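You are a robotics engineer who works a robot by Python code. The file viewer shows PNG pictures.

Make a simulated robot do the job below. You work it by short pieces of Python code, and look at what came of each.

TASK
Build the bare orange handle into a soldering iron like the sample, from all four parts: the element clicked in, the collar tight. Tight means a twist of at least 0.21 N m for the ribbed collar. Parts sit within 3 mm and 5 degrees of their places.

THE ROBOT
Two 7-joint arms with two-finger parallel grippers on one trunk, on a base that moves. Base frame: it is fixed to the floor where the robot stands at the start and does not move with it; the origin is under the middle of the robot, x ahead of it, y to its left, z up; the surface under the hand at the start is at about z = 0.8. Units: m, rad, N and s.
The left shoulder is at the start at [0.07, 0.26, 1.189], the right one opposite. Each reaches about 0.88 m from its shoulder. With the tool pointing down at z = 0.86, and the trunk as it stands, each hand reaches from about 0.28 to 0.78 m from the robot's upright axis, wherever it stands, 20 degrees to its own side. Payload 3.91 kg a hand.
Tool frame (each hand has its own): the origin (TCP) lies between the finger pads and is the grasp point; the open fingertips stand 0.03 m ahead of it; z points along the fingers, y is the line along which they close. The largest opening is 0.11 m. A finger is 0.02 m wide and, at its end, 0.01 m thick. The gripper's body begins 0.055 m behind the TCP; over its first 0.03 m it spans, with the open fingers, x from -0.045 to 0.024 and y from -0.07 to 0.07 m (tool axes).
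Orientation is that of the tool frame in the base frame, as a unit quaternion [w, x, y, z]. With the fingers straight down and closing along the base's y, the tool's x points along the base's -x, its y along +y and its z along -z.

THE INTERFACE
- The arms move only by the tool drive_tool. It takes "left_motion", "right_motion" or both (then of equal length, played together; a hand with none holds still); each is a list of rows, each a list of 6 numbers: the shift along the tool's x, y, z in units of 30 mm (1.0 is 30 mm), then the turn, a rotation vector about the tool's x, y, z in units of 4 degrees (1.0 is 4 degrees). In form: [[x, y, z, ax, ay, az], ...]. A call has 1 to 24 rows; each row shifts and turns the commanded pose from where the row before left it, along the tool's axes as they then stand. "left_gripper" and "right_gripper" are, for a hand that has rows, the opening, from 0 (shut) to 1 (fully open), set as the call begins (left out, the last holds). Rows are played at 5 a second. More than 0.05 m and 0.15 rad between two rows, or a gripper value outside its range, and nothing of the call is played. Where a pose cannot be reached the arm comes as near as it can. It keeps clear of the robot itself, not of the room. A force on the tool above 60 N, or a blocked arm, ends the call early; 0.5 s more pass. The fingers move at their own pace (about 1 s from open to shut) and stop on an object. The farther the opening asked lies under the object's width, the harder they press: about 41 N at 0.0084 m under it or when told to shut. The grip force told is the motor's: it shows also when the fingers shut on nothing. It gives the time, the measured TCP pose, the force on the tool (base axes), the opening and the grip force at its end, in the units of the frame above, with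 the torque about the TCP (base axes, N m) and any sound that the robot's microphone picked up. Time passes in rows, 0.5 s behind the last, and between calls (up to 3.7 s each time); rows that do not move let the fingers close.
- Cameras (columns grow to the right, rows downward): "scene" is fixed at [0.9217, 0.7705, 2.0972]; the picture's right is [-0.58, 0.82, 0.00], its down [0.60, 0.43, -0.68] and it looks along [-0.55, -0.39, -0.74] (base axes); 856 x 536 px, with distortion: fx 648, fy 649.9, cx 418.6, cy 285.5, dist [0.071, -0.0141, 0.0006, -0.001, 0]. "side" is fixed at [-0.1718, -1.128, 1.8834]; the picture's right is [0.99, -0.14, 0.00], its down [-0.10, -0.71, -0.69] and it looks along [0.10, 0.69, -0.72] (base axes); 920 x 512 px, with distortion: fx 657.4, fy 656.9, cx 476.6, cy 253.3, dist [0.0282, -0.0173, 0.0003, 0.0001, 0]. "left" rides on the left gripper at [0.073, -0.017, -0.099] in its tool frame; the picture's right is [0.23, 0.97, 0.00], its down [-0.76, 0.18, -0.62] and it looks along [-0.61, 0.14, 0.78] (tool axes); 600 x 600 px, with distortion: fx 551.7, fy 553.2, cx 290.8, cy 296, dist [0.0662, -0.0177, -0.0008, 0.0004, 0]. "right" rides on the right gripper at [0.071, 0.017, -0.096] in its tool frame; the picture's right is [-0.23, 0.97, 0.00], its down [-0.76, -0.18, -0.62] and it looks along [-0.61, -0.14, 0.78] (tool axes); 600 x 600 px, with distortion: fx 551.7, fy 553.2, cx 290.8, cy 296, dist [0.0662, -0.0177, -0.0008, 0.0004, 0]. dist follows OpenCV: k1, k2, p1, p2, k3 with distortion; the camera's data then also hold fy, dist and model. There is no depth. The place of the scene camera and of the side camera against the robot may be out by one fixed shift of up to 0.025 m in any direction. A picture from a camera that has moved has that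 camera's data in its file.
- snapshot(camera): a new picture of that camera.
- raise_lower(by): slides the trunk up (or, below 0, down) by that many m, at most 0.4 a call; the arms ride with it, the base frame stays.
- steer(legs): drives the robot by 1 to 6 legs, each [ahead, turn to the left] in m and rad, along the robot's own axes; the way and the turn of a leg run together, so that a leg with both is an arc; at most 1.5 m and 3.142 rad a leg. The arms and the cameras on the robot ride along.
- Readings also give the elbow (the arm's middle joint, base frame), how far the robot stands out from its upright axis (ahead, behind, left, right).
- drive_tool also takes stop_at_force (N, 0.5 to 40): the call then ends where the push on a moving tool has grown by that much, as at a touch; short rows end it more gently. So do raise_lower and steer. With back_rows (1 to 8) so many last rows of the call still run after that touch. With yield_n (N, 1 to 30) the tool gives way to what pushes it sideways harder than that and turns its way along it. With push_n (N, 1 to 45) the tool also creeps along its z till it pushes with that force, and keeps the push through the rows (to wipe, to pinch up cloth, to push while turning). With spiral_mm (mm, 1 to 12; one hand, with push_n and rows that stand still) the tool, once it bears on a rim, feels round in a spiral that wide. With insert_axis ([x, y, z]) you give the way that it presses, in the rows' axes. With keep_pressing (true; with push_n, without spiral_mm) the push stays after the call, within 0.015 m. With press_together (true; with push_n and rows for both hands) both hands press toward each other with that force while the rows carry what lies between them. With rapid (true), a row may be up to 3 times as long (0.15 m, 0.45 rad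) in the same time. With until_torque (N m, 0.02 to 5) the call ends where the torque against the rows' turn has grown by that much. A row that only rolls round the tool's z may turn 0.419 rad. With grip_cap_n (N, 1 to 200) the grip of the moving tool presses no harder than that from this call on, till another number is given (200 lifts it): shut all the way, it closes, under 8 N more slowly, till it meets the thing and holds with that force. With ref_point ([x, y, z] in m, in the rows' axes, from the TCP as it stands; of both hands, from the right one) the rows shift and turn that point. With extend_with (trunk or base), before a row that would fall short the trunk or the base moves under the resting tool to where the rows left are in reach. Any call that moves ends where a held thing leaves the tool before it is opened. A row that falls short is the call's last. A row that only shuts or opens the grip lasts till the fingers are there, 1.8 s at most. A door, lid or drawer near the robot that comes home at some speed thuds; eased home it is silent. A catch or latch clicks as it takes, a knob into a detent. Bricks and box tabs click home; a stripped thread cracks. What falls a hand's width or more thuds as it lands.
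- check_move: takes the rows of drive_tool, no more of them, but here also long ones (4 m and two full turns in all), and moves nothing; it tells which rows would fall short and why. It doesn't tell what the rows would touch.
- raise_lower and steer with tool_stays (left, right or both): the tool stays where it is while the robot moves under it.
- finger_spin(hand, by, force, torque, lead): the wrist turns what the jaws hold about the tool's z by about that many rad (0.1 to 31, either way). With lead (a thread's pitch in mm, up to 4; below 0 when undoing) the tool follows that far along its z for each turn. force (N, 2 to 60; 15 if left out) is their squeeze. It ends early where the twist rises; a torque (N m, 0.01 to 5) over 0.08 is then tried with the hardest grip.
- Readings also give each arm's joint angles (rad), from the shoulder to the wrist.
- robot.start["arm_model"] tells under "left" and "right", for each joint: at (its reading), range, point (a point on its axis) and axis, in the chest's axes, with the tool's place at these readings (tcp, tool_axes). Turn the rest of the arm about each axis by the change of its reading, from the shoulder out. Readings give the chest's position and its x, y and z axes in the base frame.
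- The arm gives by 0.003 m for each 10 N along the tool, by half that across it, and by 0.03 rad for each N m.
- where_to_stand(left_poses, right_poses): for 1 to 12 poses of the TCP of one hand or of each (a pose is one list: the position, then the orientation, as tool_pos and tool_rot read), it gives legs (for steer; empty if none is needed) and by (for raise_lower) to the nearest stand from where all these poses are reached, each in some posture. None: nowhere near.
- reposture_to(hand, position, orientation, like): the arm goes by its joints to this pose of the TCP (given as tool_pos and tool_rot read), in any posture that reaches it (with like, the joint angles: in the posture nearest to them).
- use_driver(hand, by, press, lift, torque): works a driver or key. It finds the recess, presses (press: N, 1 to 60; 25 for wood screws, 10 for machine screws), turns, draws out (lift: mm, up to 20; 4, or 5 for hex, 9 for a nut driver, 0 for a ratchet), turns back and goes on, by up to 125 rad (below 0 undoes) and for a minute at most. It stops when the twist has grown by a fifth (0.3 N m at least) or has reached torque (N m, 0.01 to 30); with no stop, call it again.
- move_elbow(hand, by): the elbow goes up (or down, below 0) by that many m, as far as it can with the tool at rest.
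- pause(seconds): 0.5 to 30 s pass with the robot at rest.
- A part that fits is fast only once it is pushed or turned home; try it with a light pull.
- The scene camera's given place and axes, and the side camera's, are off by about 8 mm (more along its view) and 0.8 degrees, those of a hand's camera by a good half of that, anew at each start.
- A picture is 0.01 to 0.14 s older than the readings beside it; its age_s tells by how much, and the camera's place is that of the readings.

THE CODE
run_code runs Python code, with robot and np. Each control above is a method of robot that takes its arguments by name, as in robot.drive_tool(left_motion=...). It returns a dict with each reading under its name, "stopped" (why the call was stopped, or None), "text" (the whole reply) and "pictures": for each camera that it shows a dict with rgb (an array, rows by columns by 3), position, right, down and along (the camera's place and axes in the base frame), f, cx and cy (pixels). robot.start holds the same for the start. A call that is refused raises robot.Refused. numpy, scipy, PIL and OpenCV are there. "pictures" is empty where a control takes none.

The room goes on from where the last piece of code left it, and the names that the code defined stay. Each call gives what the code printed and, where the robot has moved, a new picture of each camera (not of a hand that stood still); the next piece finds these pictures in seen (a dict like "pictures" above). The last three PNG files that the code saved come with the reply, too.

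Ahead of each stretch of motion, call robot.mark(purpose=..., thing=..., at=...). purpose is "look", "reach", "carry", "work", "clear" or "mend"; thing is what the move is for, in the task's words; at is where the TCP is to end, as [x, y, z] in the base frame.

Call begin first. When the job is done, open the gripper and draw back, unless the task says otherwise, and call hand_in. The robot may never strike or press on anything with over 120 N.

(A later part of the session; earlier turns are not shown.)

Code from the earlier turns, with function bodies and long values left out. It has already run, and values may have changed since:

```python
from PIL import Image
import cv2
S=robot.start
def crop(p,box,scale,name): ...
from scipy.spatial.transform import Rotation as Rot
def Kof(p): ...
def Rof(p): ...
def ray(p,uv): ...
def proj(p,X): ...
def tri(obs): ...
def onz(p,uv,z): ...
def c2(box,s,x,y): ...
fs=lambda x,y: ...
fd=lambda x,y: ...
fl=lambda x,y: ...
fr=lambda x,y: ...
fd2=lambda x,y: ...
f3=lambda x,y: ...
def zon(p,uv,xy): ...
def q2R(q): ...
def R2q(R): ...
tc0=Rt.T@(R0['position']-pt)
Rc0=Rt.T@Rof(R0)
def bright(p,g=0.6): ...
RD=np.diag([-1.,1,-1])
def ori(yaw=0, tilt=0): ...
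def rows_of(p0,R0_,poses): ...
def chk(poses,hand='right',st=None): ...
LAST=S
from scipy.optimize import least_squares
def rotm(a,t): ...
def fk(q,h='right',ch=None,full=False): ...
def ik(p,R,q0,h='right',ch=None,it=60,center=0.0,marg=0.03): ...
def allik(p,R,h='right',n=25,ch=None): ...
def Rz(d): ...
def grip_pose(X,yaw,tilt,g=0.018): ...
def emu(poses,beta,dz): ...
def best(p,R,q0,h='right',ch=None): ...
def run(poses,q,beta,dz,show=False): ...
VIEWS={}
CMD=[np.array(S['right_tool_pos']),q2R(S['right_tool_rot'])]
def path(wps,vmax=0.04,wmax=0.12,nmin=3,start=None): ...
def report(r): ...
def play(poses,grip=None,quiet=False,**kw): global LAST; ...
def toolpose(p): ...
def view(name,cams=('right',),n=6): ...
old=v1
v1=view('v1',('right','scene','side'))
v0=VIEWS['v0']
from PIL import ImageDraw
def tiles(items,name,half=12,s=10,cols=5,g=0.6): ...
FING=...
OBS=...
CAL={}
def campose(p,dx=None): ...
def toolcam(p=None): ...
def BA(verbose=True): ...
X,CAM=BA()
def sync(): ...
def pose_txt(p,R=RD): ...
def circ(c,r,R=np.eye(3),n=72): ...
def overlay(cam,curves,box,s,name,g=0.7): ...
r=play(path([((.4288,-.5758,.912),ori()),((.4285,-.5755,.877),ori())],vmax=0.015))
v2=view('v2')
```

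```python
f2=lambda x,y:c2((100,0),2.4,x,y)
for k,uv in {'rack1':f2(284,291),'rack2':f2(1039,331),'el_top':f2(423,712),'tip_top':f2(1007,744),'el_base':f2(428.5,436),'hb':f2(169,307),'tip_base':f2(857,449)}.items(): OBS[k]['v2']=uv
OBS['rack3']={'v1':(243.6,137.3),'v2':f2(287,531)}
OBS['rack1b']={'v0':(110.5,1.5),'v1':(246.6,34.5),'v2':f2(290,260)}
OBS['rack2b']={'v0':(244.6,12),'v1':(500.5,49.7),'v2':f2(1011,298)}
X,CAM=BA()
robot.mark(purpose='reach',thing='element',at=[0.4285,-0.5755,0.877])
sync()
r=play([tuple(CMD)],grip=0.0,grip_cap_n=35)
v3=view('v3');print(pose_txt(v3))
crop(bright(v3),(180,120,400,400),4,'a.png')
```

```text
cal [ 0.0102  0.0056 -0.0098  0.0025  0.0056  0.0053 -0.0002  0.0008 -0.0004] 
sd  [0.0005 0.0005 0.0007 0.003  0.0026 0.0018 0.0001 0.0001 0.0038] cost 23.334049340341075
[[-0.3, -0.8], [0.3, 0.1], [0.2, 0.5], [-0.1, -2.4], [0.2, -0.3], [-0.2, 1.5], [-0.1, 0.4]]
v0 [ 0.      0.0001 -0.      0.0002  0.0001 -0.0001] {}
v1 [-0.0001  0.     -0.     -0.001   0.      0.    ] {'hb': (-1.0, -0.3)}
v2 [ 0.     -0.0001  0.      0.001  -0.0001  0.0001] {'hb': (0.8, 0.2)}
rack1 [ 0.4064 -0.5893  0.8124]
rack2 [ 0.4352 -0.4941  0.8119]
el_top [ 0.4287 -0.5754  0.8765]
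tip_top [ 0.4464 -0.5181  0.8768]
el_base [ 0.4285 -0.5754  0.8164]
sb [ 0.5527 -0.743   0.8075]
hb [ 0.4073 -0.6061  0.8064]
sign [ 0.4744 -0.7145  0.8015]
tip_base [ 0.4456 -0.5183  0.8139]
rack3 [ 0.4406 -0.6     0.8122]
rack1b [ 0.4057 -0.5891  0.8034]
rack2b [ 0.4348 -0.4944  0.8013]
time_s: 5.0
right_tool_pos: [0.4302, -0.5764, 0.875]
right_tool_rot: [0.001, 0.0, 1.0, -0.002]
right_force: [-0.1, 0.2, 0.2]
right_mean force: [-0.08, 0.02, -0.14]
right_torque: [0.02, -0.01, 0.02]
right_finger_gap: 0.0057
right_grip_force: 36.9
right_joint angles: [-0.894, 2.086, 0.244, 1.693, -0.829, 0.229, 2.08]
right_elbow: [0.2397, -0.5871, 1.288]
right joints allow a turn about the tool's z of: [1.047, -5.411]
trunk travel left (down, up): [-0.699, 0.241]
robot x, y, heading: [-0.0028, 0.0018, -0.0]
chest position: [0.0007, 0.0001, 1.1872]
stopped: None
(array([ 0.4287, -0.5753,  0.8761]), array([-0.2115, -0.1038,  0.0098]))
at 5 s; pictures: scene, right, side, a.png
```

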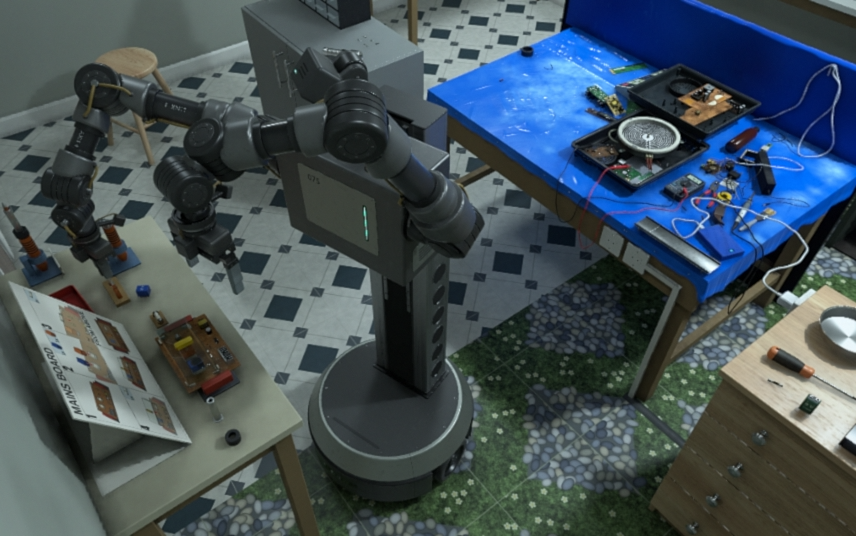

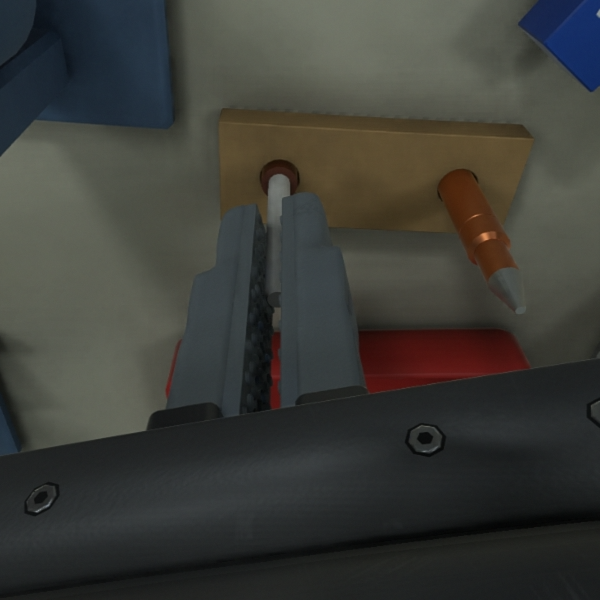

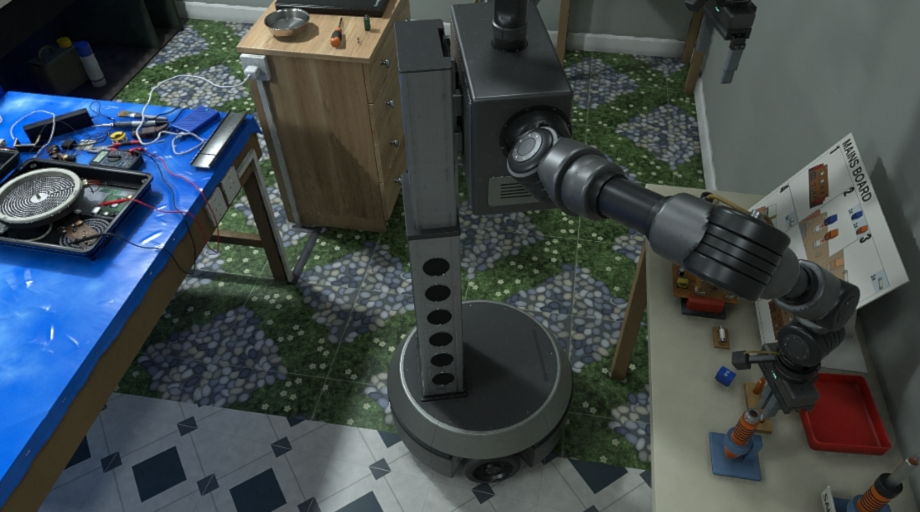

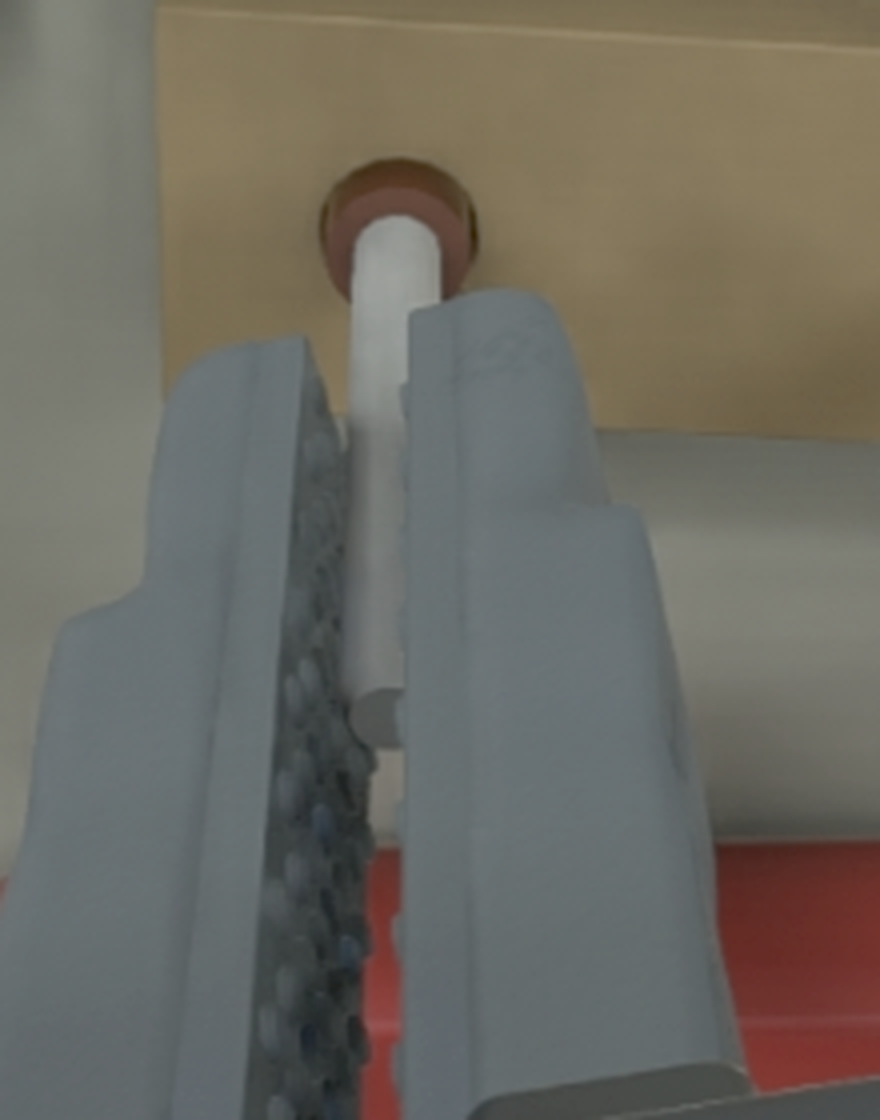

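```python
FING+= [('v3',-1,1,c2((180,120),4,306,337)),('v3',1,1,c2((180,120),4,408,313))]
robot.mark(purpose='carry',thing='element',at=[0.350,-0.629,1.01])
sync()
ps=path([((.4287,-.5753,.91),ori()),((.422,-.580,1.0),ori()),((.395,-.598,1.043),ori()),((.350,-.629,1.048),ori())],vmax=0.03);print(len(ps))
r=play(ps)
v4=view('v4',('right','scene','side'),n=8);print(pose_txt(v4))
crop(bright(v4),(170,0,420,260),4,'a.png')
crop(bright(VIEWS['v4_side']),(700,340,810,490),7,'b.png')
```

```text
10
time_s: 7.7
right_tool_pos: [0.3489, -0.6282, 1.0465]
right_tool_rot: [-0.001, 0.0, 1.0, 0.002]
right_force: [-0.1, 0.0, 0.0]
right_torque: [-0.01, -0.02, -0.01]
right_finger_gap: 0.0059
right_grip_force: 37.9
right_joint angles: [-0.077, 2.084, -0.171, 1.773, -1.21, 0.454, 1.831]
right_elbow: [0.1144, -0.5912, 1.3679]
right joints allow a turn about the tool's z of: [1.222, -5.061]
trunk travel left (down, up): [-0.699, 0.241]
robot x, y, heading: [-0.0028, 0.0018, -0.0]
chest position: [0.0008, 0.0001, 1.1869]
stopped: None
(array([ 0.3475, -0.6294,  1.0469]), array([ 0.1054, -0.0622,  0.0483]))
at 8 s; pictures: scene, right, side, a.png, b.png
```

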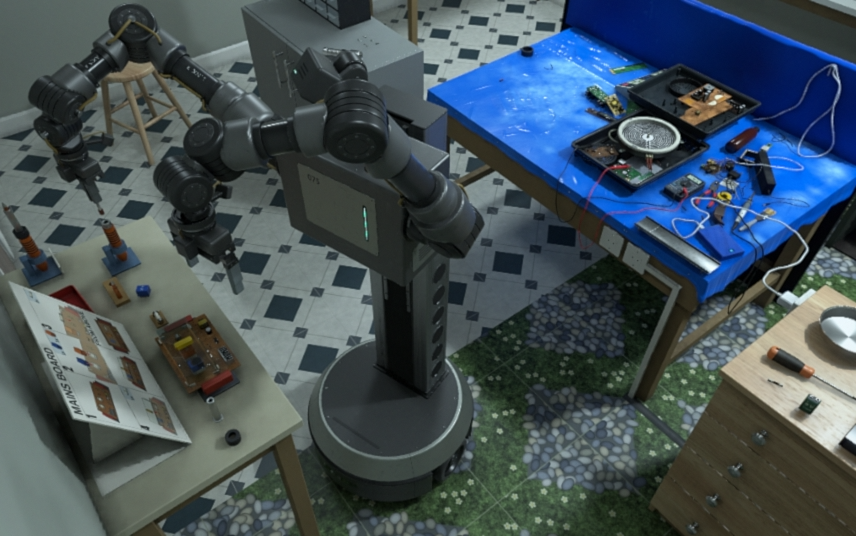

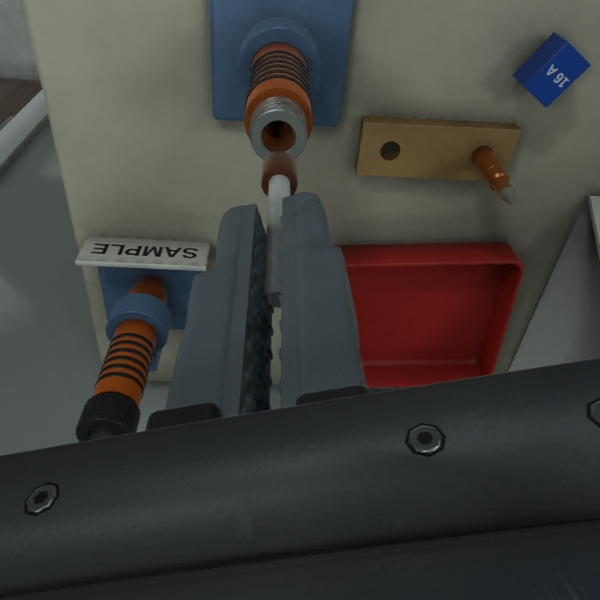

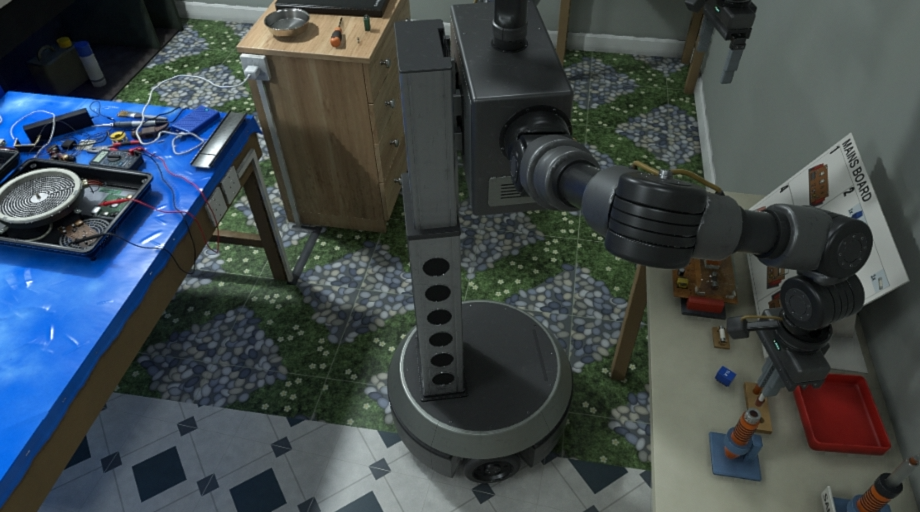

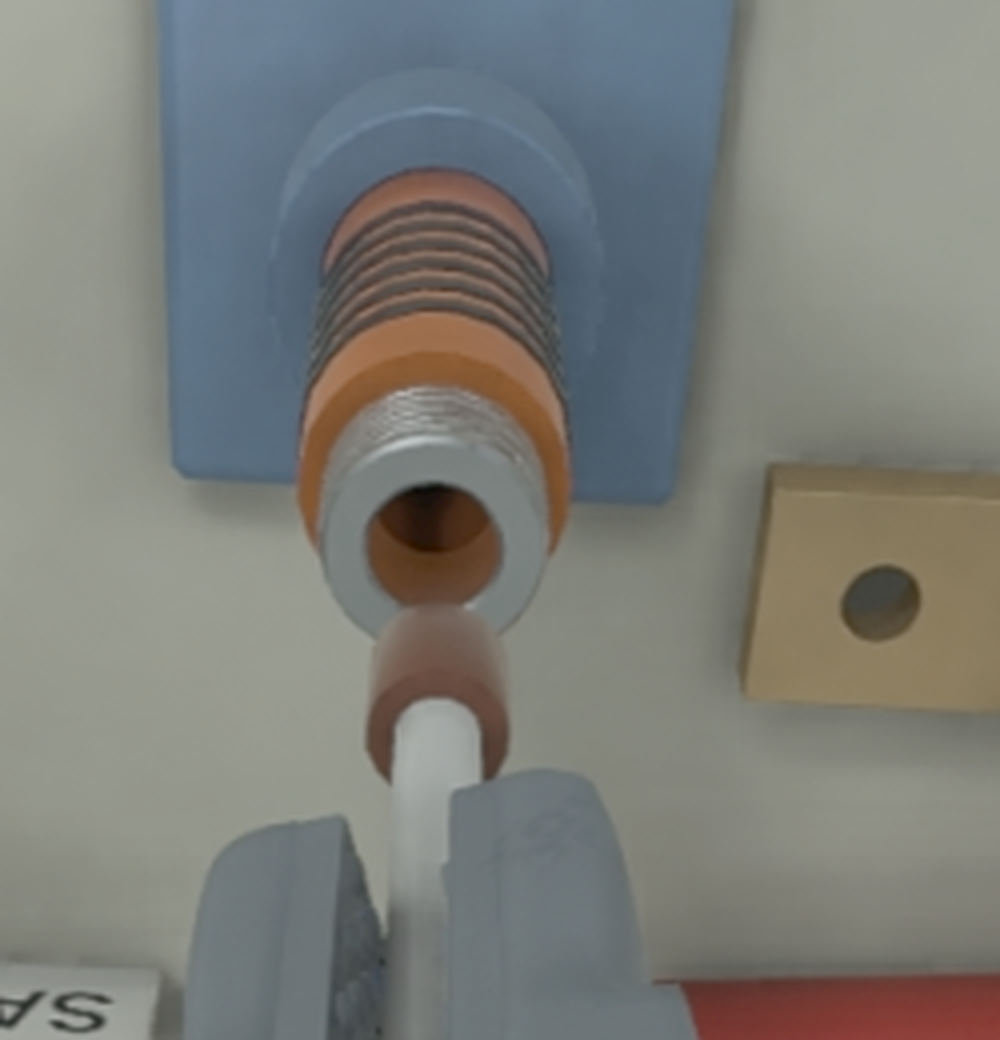

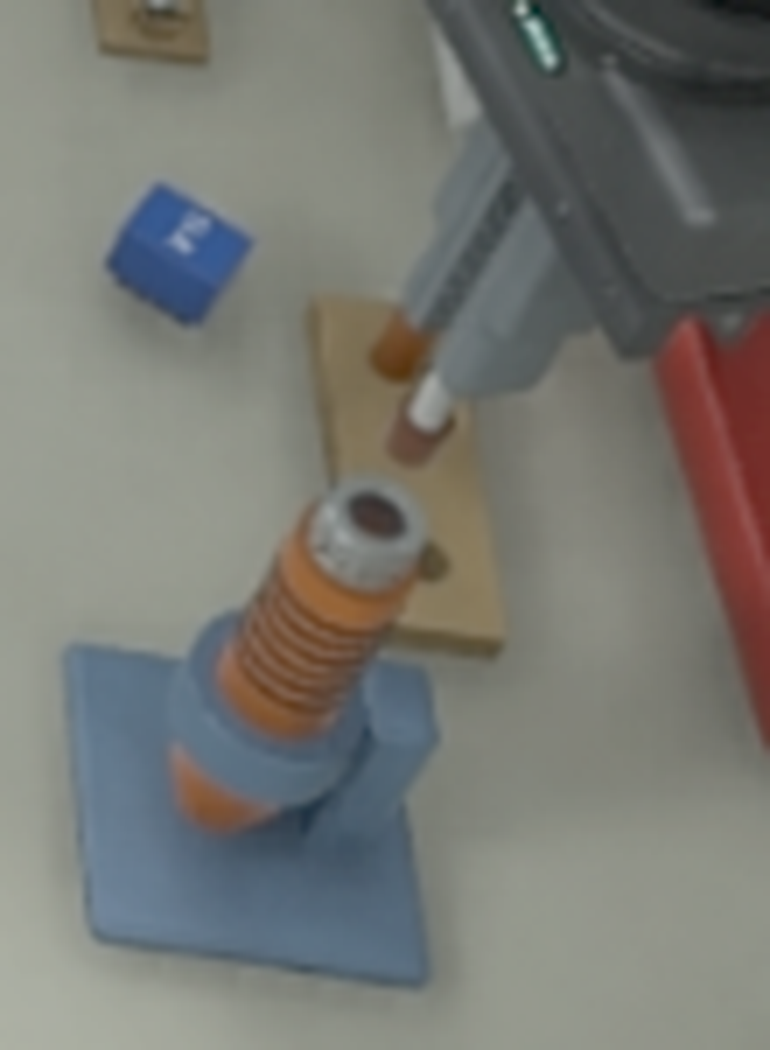

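```python
c4=campose(v4)
it=[(v4,tuple(proj(c4,X[k])[0])) for k in ['rack1','rack2','rack3','rack1b','rack2b','tip_top','hb','tip_base']]
it+=[(v4,(513,74)),(v2,f2(1001,56)),(v4,(546,107)),(v2,f2(1179,219)),(v4,(529,67)),(v2,f2(1067,106)),(v4,(588,197)),(v0,(325,83)),(v4,(209,243)),(v4,(206,271)),(v1,(16,290)),(v4,(278.2,136.2))]
tiles(it,'a.png',half=11)
sd4=VIEWS['v4_side'];sc4=VIEWS['v4_scene'];sd0=VIEWS['v0_side'];sc0=VIEWS['v0_scene']
tiles([(sd0,fd(501,459)),(sd0,fd(481,329)),(sd0,fd(383,372)),(sd0,fd(503,592)),(sd0,fd(421,510)),(sd0,fd(472,262)),(sd0,fd(343,337)),(sd0,fd(249,344)),(sd4,(760.5,399.5)),(sd0,fd(433,414)),
(sc0,fs(415,351)),(sc0,fs(521,476)),(sc0,fs(411,410)),(sc4,fs(424,170)),(sc0,fs(490,573)),(sc4,(100,211)),(sc0,fs(479,466)),(sc0,fs(447,416))],'b.png',half=8,s=14)
```

```text
at 8 s; pictures: a.png, b.png
```

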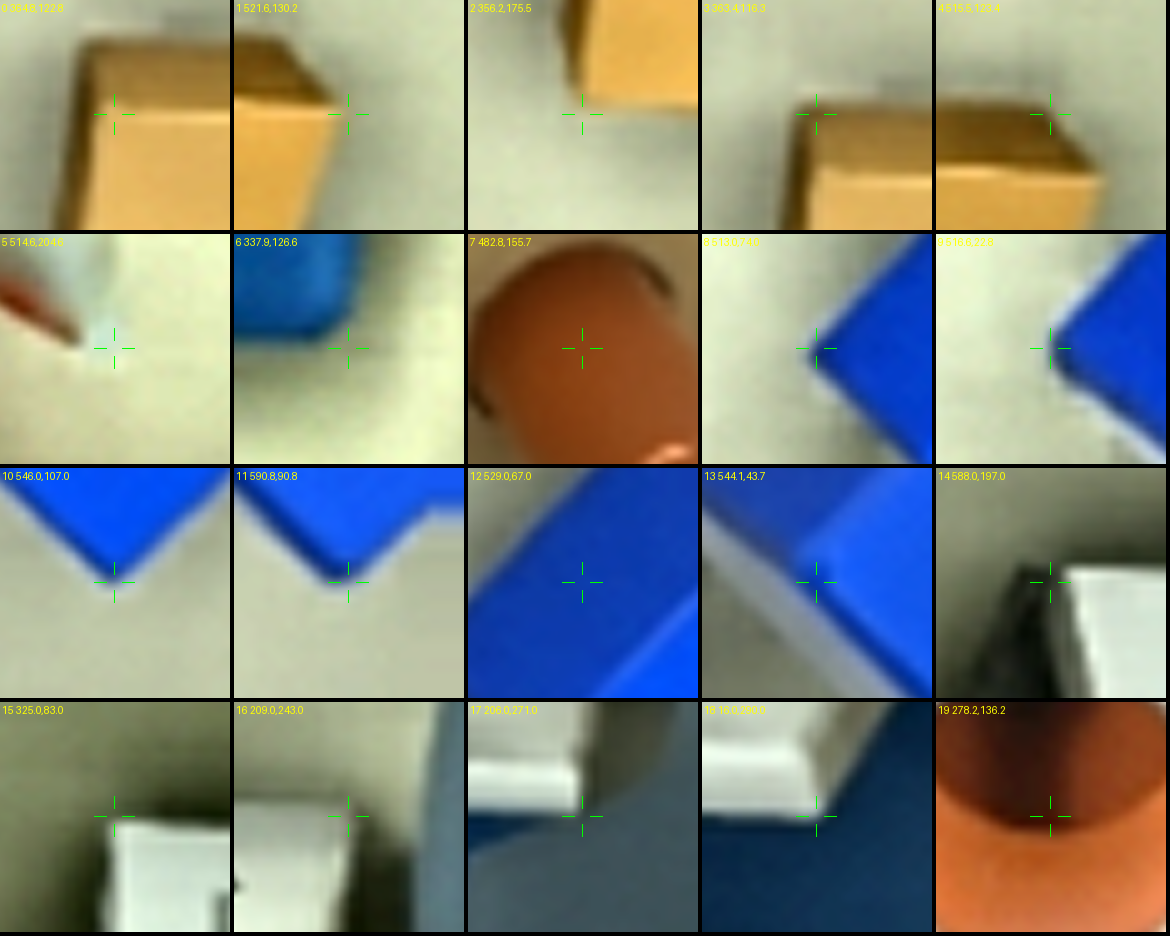

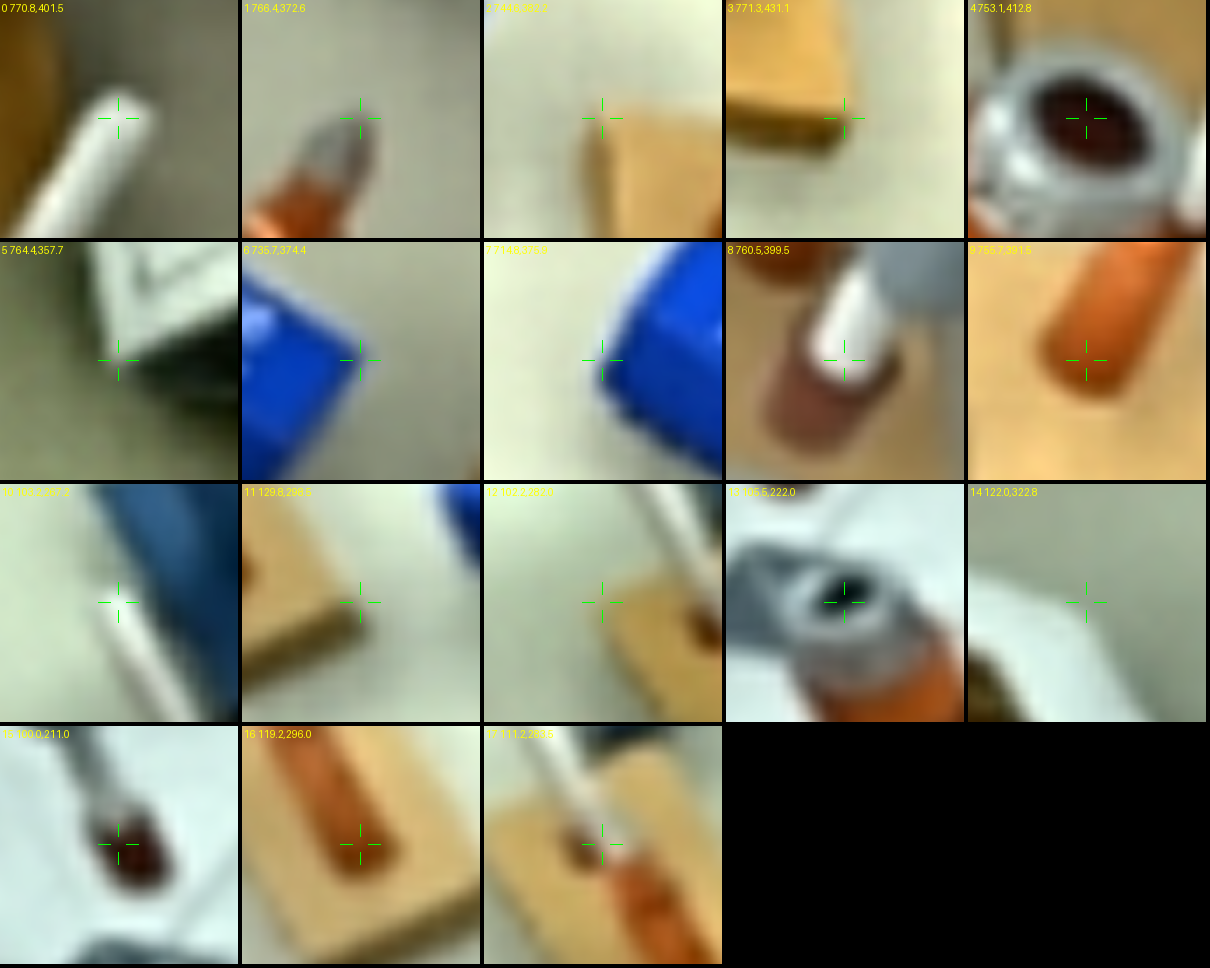

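```python
from scipy.ndimage import map_coordinates, gaussian_filter
def fitcirc(cam,c,r,arc=(0,360),w=2.5,R=np.eye(3),fixr=False,iters=3):
    # edge fit of a circle lying in the plane through c (normal R[:,2]); returns centre, radius, rms px
    img=gaussian_filter(cam['rgb'].astype(float),(0.6,0.6,0));c=np.array(c,float)
    arcs=arc if isinstance(arc,list) else [arc]
    a=np.radians(np.concatenate([np.arange(*x,4.) for x in arcs]));u=np.c_[np.cos(a),np.sin(a),0*a]@R.T
    for _ in range(iters):
        P0=proj(cam,c+r*u);T=proj(cam,c+r*u+1e-5*np.cross(R[:,2],u))-P0;T/=np.linalg.norm(T,axis=1)[:,None];N=np.c_[T[:,1],-T[:,0]]
        s=np.arange(-w,w+.01,.1);Q=P0[:,None]+s[None,:,None]*N[:,None]
        v=np.stack([map_coordinates(img[...,k],[Q[...,1],Q[...,0]],order=3,mode='nearest') for k in range(3)],-1)
        g=np.linalg.norm(np.gradient(v,axis=1),axis=2);E=P0+s[g.argmax(1)][:,None]*N
        f=lambda x:np.r_[((proj(cam,c+R@np.r_[x[:2],0]+(r+x[2])*u)-E)*N).sum(1),x[2]*(1e7 if fixr else 0)]
        o=least_squares(f,np.zeros(3),x_scale=1e-3,loss='cauchy',f_scale=.4);c=c+R@np.r_[o.x[:2],0];r+=o.x[2]
    return c,r,np.median(np.abs(o.fun))
h0=onz(c4,(278.2,136.2),.948)
h1=fitcirc(c4,h0,.0066,arc=(40,320));h2=fitcirc(c4,h0,.0107,arc=(50,310));print(h1,h2,proj(c4,h1[0]),proj(c4,h2[0]))
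for k,uv in {'rack1':(363.0,121.8),'rack2':(520.8,129.2),'rack3':(355.7,174.5),'rack1b':(361.4,115.1),'rack2b':(514.7,122.5),'tip_top':(513.7,203.9),'hb':(338.0,126.0)}.items(): OBS[k]['v4']=uv
OBS['cube1']={'v4':(512.3,74.5),'v2':(516.1,22.6)};OBS['cube2']={'v4':(545.9,107.6),'v2':(590.2,91.8),'v0_side':(736.2,374.2)}
OBS['card1']={'v4':(589.4,195.3),'v0':(324.7,83.4),'v0_side':(764.3,357.9),'v0_scene':(121.7,323.7)}
OBS['sign2']={'v4':(205.6,270.6),'v1':(16.6,290.6)};OBS['sign']['v4']=(209.6,241.8)
OBS['el_top'].update(v0_side=(771.1,401.2),v0_scene=(103.1,267.2));OBS['tip_top']['v0_side']=(766.9,372.5)
OBS['rack2'].update(v0_side=(744.2,382.0),v0_scene=(129.4,298.6));OBS['rack3'].update(v0_side=(772.1,431.0),v0_scene=(101.4,281.6))
OBS['el_base']['v0_scene']=(110.9,282.9)
OBS['h_top']={'v4':tuple(proj(c4,h1[0])[0]),'v0_side':(753.4,413.2),'v0_scene':(105.5,221.6)}
def fixpose(p,d):
    q=dict(p);R=Rot.from_rotvec(d[3:]).as_matrix()@Rof(p);q.update(position=p['position']+d[:3],right=R[:,0],down=R[:,1],along=R[:,2]);return q
def BA(verbose=True,show=None):
    vs=sorted({v for o in OBS.values() for v in o});ks=[k for k in OBS if len(OBS[k])>1]
    X0=[tri([(VIEWS[v],uv) for v,uv in OBS[k].items()])[0] for k in ks]
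    sg=np.array([np.r_[[.012]*3,[.014]*3] if '_' in v else np.r_[[.0004]*3,[.0015]*3] for v in vs])
    def res(x,out=False):
        CAL.update(t=tc0+x[:3],R=Rc0@Rot.from_rotvec(x[3:6]).as_matrix(),s=1+x[8])
        dv=x[9:9+6*len(vs)].reshape(-1,6);X=x[9+6*len(vs):].reshape(-1,3)
        cams={v:(fixpose if '_' in v else campose)(VIEWS[v],d) for v,d in zip(vs,dv)};tcam=toolcam()
        e1=(proj(tcam,[[sx*(0.01+x[6]),sy*(VIEWS[v]['gap']/2+x[7]),0.03] for v,sy,sx,uv in FING])-np.array([f[3] for f in FING]))
        e2={}
        for v in vs:
            ii=[i for i,k in enumerate(ks) if v in OBS[k]]
            if ii: e2[v]=([ks[i] for i in ii],proj(cams[v],X[ii])-np.array([OBS[ks[i]][v] for i in ii]))
        if out: return e1,e2,dict(zip(ks,X)),dict(zip(vs,dv)),cams
        return np.r_[e1.ravel()/.6,np.concatenate([e[1].ravel() for e in e2.values()])/.5,x[:3]/.008,x[3:6]/.009,x[6]/.001,x[7]/.001,x[8]/.004,(dv/sg).ravel()]
    x0=np.r_[np.zeros(9+6*len(vs)),np.ravel(X0)]
    s=least_squares(res,x0,x_scale=0.001);s=least_squares(res,s.x,x_scale=0.001,loss='soft_l1',f_scale=2);e1,e2,X,dv,cams=res(s.x,True)
    sd_=np.sqrt(np.diag(np.linalg.inv(s.jac.T@s.jac)));sx=sd_[9+6*len(vs):].reshape(-1,3)
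    print('cal',s.x[:9],'\nsd ',sd_[:9],'cost',s.cost)
    if verbose:
        print(e1.round(1).tolist())
        for v in e2: print(v,dv[v],{k:tuple(e.round(1).tolist()) for k,e in zip(*e2[v]) if np.abs(e).max()>0.7})
        for k,q in zip(X,sx):
            if show is None or k in show: print(k,X[k],q)
    return X,cams
X,CAM=BA()
tcm=toolcam(v4)
pt_=fitcirc(tcm,onz(tcm,(279,183.5),.060),.0058,arc=(-110,110));pr=fitcirc(tcm,onz(tcm,(279,183.5),.060),.0035,arc=(-80,80))
print('plug top',pt_,'rod',pr)
for z in (.074,.075,.076): print(z,fitcirc(tcm,(0,0,z),.0056,arc=(-75,75)))
overlay(tcm,[circ(pt_[0],pt_[1]),circ(np.r_[pt_[0][:2],.075],pt_[1]),circ(v4['tR'].T@(h1[0]-v4['tp']),h1[1])],(230,90,330,210),8,'a.png')
```

```text
(array([ 0.3484, -0.6299,  0.948 ]), np.float64(0.006539886302576986), np.float64(0.1985546000150195)) (array([ 0.3485, -0.6298,  0.948 ]), np.float64(0.011023995460125268), np.float64(0.45898757213238256)) [[278.1532 136.9262]] [[278.3074 137.0067]]
cal [ 0.0103  0.0055 -0.0094  0.0008  0.0064  0.0061 -0.0002  0.0008 -0.0018] 
sd  [0.0004 0.0004 0.0006 0.0025 0.0021 0.0017 0.0001 0.0001 0.0034] cost 27.830494690424132
[[-0.3, -0.5], [0.2, 0.2], [0.2, 0.6], [-0.2, -2.4], [0.2, -0.0], [-0.1, 1.6], [-0.2, 0.6], [0.0, -0.6], [0.1, -0.1]]
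v0 [-0.0001  0.0001  0.     -0.      0.0004 -0.0003] {}
v0_scene [-0.0001  0.0035  0.0029  0.0022  0.0013  0.0024] {}
v0_side [ 0.0055  0.0091  0.0033  0.0022 -0.0018  0.0068] {}
v1 [-0.0001 -0.0001 -0.     -0.001   0.0003  0.0001] {}
v2 [ 0.     -0.0001 -0.      0.0009 -0.0002  0.    ] {'hb': (1.2, 0.6)}
v4 [ 0.0001  0.0001 -0.      0.0006 -0.0005 -0.    ] {}
rack1 [ 0.4069 -0.5896  0.8108] [0.0006 0.0004 0.0012]
rack2 [ 0.4354 -0.4939  0.8114] [0.0006 0.0005 0.001 ]
el_top [ 0.429  -0.5755  0.8759] [0.0005 0.0003 0.0008]
tip_top [ 0.4467 -0.518   0.8764] [0.0006 0.0003 0.0007]
el_base [ 0.4289 -0.5755  0.8154] [0.0006 0.0004 0.0012]
sb [ 0.5531 -0.7433  0.8073] [0.0014 0.0014 0.0019]
hb [ 0.4072 -0.6058  0.8068] [0.0006 0.0004 0.0013]
sign [ 0.475  -0.7152  0.8005] [0.0009 0.0009 0.0014]
tip_base [ 0.4459 -0.5182  0.8134] [0.0007 0.0004 0.001 ]
rack3 [ 0.4402 -0.5998  0.813 ] [0.0007 0.0004 0.0011]
rack1b [ 0.4063 -0.5894  0.8015] [0.0006 0.0004 0.0013]
rack2b [ 0.4351 -0.4943  0.8008] [0.0007 0.0005 0.0011]
cube1 [ 0.4011 -0.499   0.8082] [0.0015 0.0014 0.0044]
cube2 [ 0.4164 -0.4866  0.8303] [0.0019 0.0018 0.0041]
card1 [ 0.4983 -0.4449  0.8064] [0.0008 0.0006 0.0011]
sign2 [ 0.479  -0.7162  0.8319] [0.001  0.0009 0.0014]
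h_top [ 0.3498 -0.63    0.9453] [0.0007 0.0004 0.0017]
plug top (array([-0.0008,  0.    ,  0.06  ]), np.float64(0.005968179111325937), np.float64(0.1853535197446791)) rod (array([-0.0009,  0.    ,  0.06  ]), np.float64(0.0035508099829756105), np.float64(0.09663458965343993))
0.074 (array([-0.0011, -0.0002,  0.074 ]), np.float64(0.005764496497958815), np.float64(0.26266500722170105))
0.075 (array([-0.0006,  0.0003,  0.075 ]), np.float64(0.004735469852069281), np.float64(0.2576892661967154))
0.076 (array([-0.0006,  0.0002,  0.076 ]), np.float64(0.004337110708966829), np.float64(0.3035250440937158))
at 8 s; pictures: a.png
```

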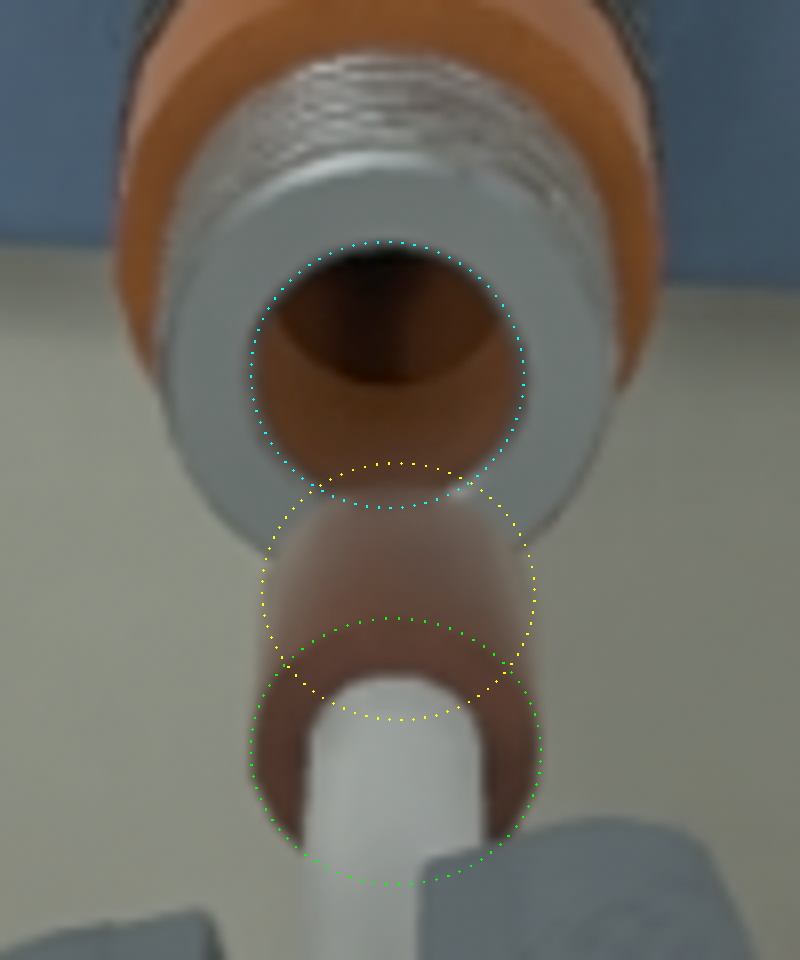

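```python
sync()
r=play(path([((.3493,-.630,1.024),ori())],vmax=0.01))
v5=view('v5',('right','side'),n=8);print(pose_txt(v5))
c5=campose(v5)
h=fitcirc(c5,X['h_top'],.0066,arc=(110,250),fixr=True);h2=fitcirc(c5,X['h_top'],.0111,arc=(50,310));print(h,h2)
pb=v5['tp']+v5['tR']@[-.0005,0,.075];print('plug bottom',pb)
overlay(c5,[circ(h[0],.0066),circ(pb,.006),circ(h2[0],h2[1])],(230,100,330,210),8,'a.png')
crop(bright(VIEWS['v5_side']),(730,385,780,435),16,'b.png')
```

```text
time_s: 8.9
right_tool_pos: [0.3516, -0.6312, 1.0232]
right_tool_rot: [0.0, -0.001, 1.0, 0.002]
right_force: [0.0, 0.6, 0.2]
right_torque: [0.03, 0.0, 0.03]
right_finger_gap: 0.0059
right_grip_force: 37.9
right_joint angles: [-0.11, 2.047, -0.171, 1.777, -1.185, 0.407, 1.841]
right_elbow: [0.1182, -0.6002, 1.3537]
right joints allow a turn about the tool's z of: [1.222, -5.061]
trunk travel left (down, up): [-0.699, 0.241]
robot x, y, heading: [-0.0028, 0.0018, -0.0]
chest position: [0.0007, 0.0001, 1.1869]
stopped: None
(array([ 0.3508, -0.6304,  1.0259]), array([ 0.1456, -0.0679,  0.115 ]))
(array([ 0.3517, -0.6302,  0.9453]), np.float64(0.006600000040176138), np.float64(0.22977650343325987)) (array([ 0.35  , -0.6298,  0.9453]), np.float64(0.011845842729116778), np.float64(0.8696747119463448))
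plug bottom [ 0.3514 -0.6302  0.9509]
at 9 s; pictures: scene, right, side, a.png, b.png
```

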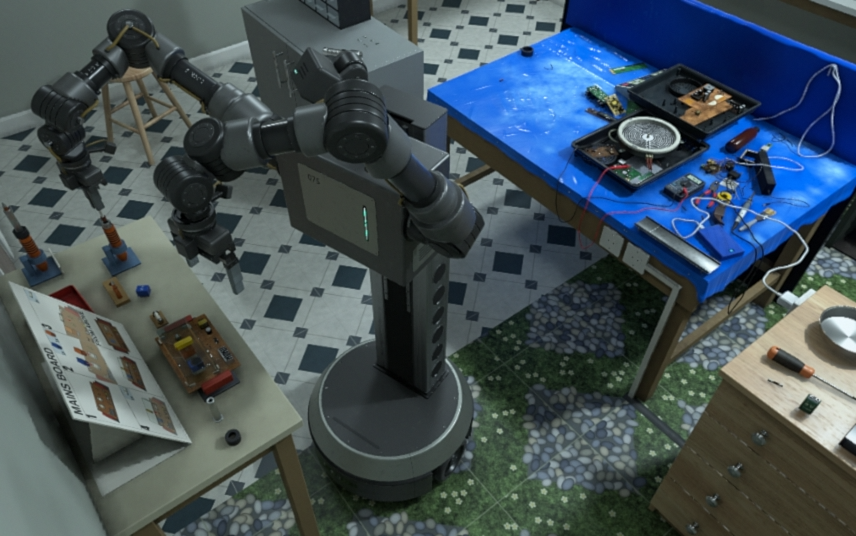

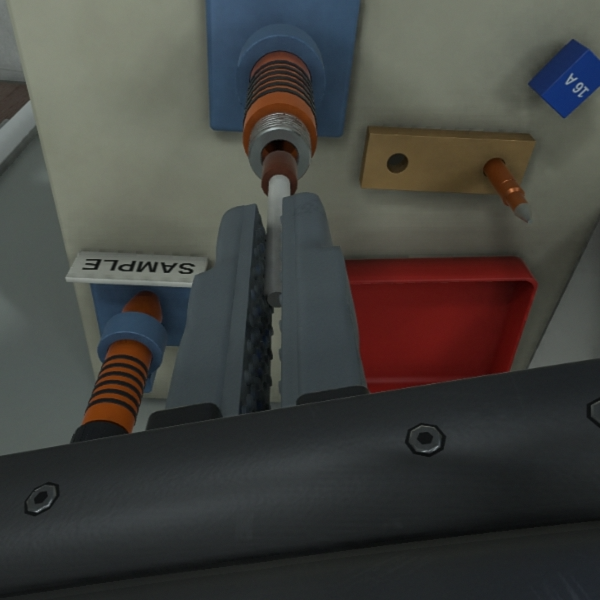

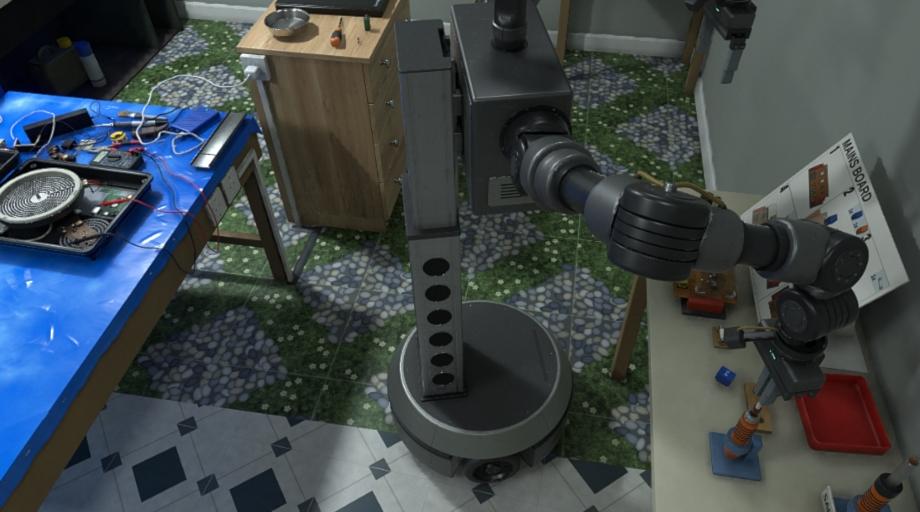

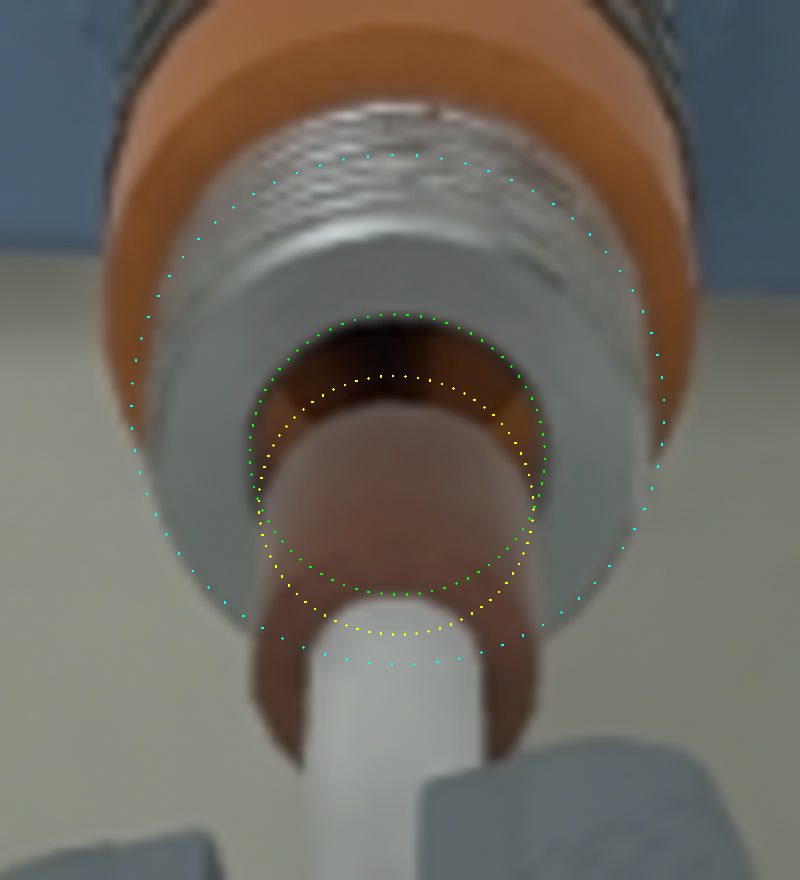

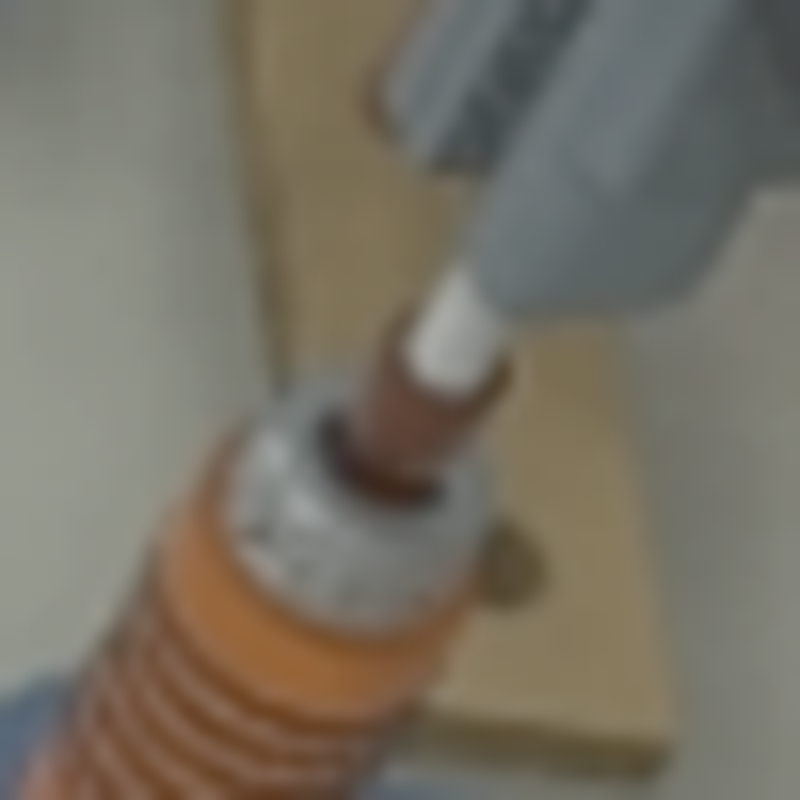

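```python
def track(ca,uva,Xp,cb,half=9,search=7,n=np.array([0,0,1.])):
    # find in picture b the point seen at uva in picture a (3D guess Xp, local plane normal n)
    ub=proj(cb,Xp)[0];up=4
    g=np.array([[0,0],[10,0],[0,10]],float);W=[]
    for q in g:
        o,d=ray(cb,tuple(ub+q));W.append(o+d*np.dot(Xp-o,n)/np.dot(d,n))
    ua=proj(ca,W);A=np.c_[(ua[1]-ua[0])/10,(ua[2]-ua[0])/10]
    def patch(img,c,A,h):
        N=2*h*up+1;M=np.c_[A/up,np.array(c)-A@[h,h]]
        return cv2.warpAffine(img.astype(np.float32),M,(N,N),flags=cv2.INTER_CUBIC|cv2.WARP_INVERSE_MAP,borderMode=cv2.BORDER_REPLICATE)
    if not(4<ub[0]<596 and 4<ub[1]<596): return None,0
    m=cv2.matchTemplate(patch(cb['rgb'],ub,np.eye(2),half+search),patch(ca['rgb'],uva,A,half),cv2.TM_CCOEFF_NORMED)
    j,i=np.unravel_index(m.argmax(),m.shape);return tuple(ub+np.array([i,j])/up-search),float(m.max())
def addview(a,b,keys,thr=0.93,**kw):
    cb=campose(VIEWS[b]);o={}
    for k in keys:
        if a in OBS[k] and k in X:
            uv,s=track(CAM[a],OBS[k][a],X[k],cb,**kw);o[k]=round(s,2)
            if s>thr: OBS[k][b]=uv
    print(a,b,o)
for k,uv,z in [('hb2',(213,120),.807),('sign3',(75,265),.832),('sign4',(87,236),.802),('tray1',(520,262),.83),('hole',(390,150),.812),('cube3',(591,64),.83),('cube4',(553,32),.808)]:
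    OBS[k]={'v4':uv};X[k]=onz(CAM['v4'],uv,z)
STAT=['rack1','rack2','rack3','rack1b','rack2b','hb','cube1','cube2','sign','hb2','sign3','sign4','tray1','hole','cube4','card1']
addview('v4','v5',STAT+['tip_top'])
OBS['h_top']['v5']=tuple(proj(c5,h[0])[0])
READ={'v0':S['right_tool_pos'],'v1':[0.4375,-0.5857,0.9258],'v2':[0.4303,-0.5761,0.8749],'v4':[0.3489,-0.6282,1.0465],'v5':[0.3516,-0.6312,1.0232]}
CHAIN={'v0':S['right_tool_pos'],'v1':[.436,-.584,.925],'v2':[0.4275,-0.5756,0.8754],'v4':[0.3488,-0.6293,1.0473],'v5':[0.3506,-0.6299,1.0244]}
for k in READ: VIEWS[k]['tp']=(toolpose(VIEWS[k])[0]+np.array(READ[k])+np.array(CHAIN[k]))/3
X,CAM=BA(show=['h_top','tip_top','tip_base','el_top','el_base','rack1','rack1b'])
def truepose(v):
    c=CAM[v];R=Rof(c)@CAL['R'].T;return c['position']-R@CAL['t'],R
for k in READ: print(k,truepose(k)[0],truepose(k)[0]-CHAIN[k])
t,R=truepose('v5');print('hole in tool',R.T@(X['h_top']-t))
t,R=truepose('v2');print('el in tool',R.T@(X['el_top']-t),R.T@(X['el_base']-t))
```

```text
v4 v5 {'rack1': 0.97, 'rack2': 0.98, 'rack3': 0.99, 'rack1b': 0.98, 'rack2b': 0.97, 'hb': 0.99, 'cube1': 0.99, 'cube2': 1.0, 'sign': 0.96, 'hb2': 1.0, 'sign3': 0.99, 'sign4': 0.95, 'tray1': 1.0, 'hole': 0.99, 'cube4': 0.99, 'card1': 0, 'tip_top': 0.92}
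cal [ 0.0101  0.0058 -0.01    0.0039  0.0041  0.0044 -0.0002  0.0008  0.0013] 
sd  [0.0004 0.0003 0.0006 0.0023 0.002  0.0017 0.0001 0.0001 0.0032] cost 32.07000226210834
[[-0.2, -0.7], [0.2, 0.2], [0.2, 0.8], [-0.1, -2.1], [0.2, -0.1], [-0.2, 1.7], [-0.2, 0.7], [-0.0, -0.6], [0.1, -0.1]]
v0 [ 0.0001  0.0001 -0.0001  0.0003 -0.0005 -0.0001] {}
v0_scene [0.0011 0.0045 0.003  0.0021 0.0026 0.003 ] {}
v0_side [ 0.0099  0.0125  0.004  -0.0002  0.0013  0.0067] {}
v1 [ 0.0002  0.0002  0.0003 -0.0009 -0.0003  0.    ] {}
v2 [ 0.     -0.0001  0.      0.001  -0.0002  0.    ] {'hb': (1.2, 0.7)}
v4 [ 0.0001 -0.0002 -0.0001  0.0004  0.0001  0.0004] {}
v5 [-0.0005  0.0001 -0.0002 -0.0007  0.0009 -0.0002] {}
rack1 [ 0.4067 -0.5901  0.8108] [0.0005 0.0004 0.0011]
el_top [ 0.4288 -0.5758  0.8758] [0.0005 0.0003 0.0008]
tip_top [ 0.4466 -0.5185  0.876 ] [0.0006 0.0003 0.0007]
el_base [ 0.4287 -0.576   0.8153] [0.0006 0.0004 0.0011]
tip_base [ 0.4457 -0.5188  0.813 ] [0.0007 0.0004 0.001 ]
rack1b [ 0.4061 -0.59    0.8013] [0.0006 0.0004 0.0011]
h_top [ 0.3502 -0.6301  0.9458] [0.0007 0.0004 0.0017]
v0 [ 0.4296 -0.4639  1.1621] [ 0.0001  0.0001 -0.0001]
v1 [ 0.437  -0.5844  0.9261] [ 0.001  -0.0004  0.0011]
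v2 [ 0.4289 -0.5757  0.8754] [ 0.0014 -0.0001  0.    ]
v4 [ 0.3485 -0.6292  1.0469] [-0.0003  0.0001 -0.0004]
v5 [ 0.3506 -0.6304  1.0243] [-0.     -0.0005 -0.0001]
hole in tool [0.0004 0.0002 0.0786]
el in tool [ 0.     -0.0001 -0.0004] [ 0.0003 -0.0001  0.0602]
at 9 s; pictures: none, as the robot has not moved
```

```python
CMD[:]=[truepose('v5')[0],ori()]
robot.mark(purpose='carry',thing='element',at=[0.350,-0.6302,1.005])
ps=[(np.array([.3500,-.6302,z]),ori()) for z in (1.0225,1.020,1.017,1.014,1.011,1.009,1.007,1.0055,1.004,1.0025)]
r=play(ps,stop_at_force=6)
v6=view('v6',('right',));print(pose_txt(v6))
crop(bright(v6),(200,90,360,330),4,'a.png')
```

```text
time_s: 11.1
right_tool_pos: [0.3497, -0.6299, 1.005]
right_tool_rot: [-0.002, -0.001, 1.0, 0.002]
right_force: [-1.3, 2.3, 3.1]
right_torque: [0.05, 0.04, -0.04]
right_finger_gap: 0.0059
right_grip_force: 37.6
right_joint angles: [-0.138, 2.018, -0.169, 1.78, -1.166, 0.37, 1.847]
right_elbow: [0.1197, -0.6048, 1.3397]
right joints allow a turn about the tool's z of: [1.222, -5.236]
trunk travel left (down, up): [-0.699, 0.241]
robot x, y, heading: [-0.0028, 0.0018, -0.0]
chest position: [0.0003, 0.0003, 1.1869]
heard: snap
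stopped: None
(array([ 0.3487, -0.6306,  1.0048]), array([0.2131, 0.1697, 0.147 ]))
at 11 s; pictures: scene, right, side, a.png
```

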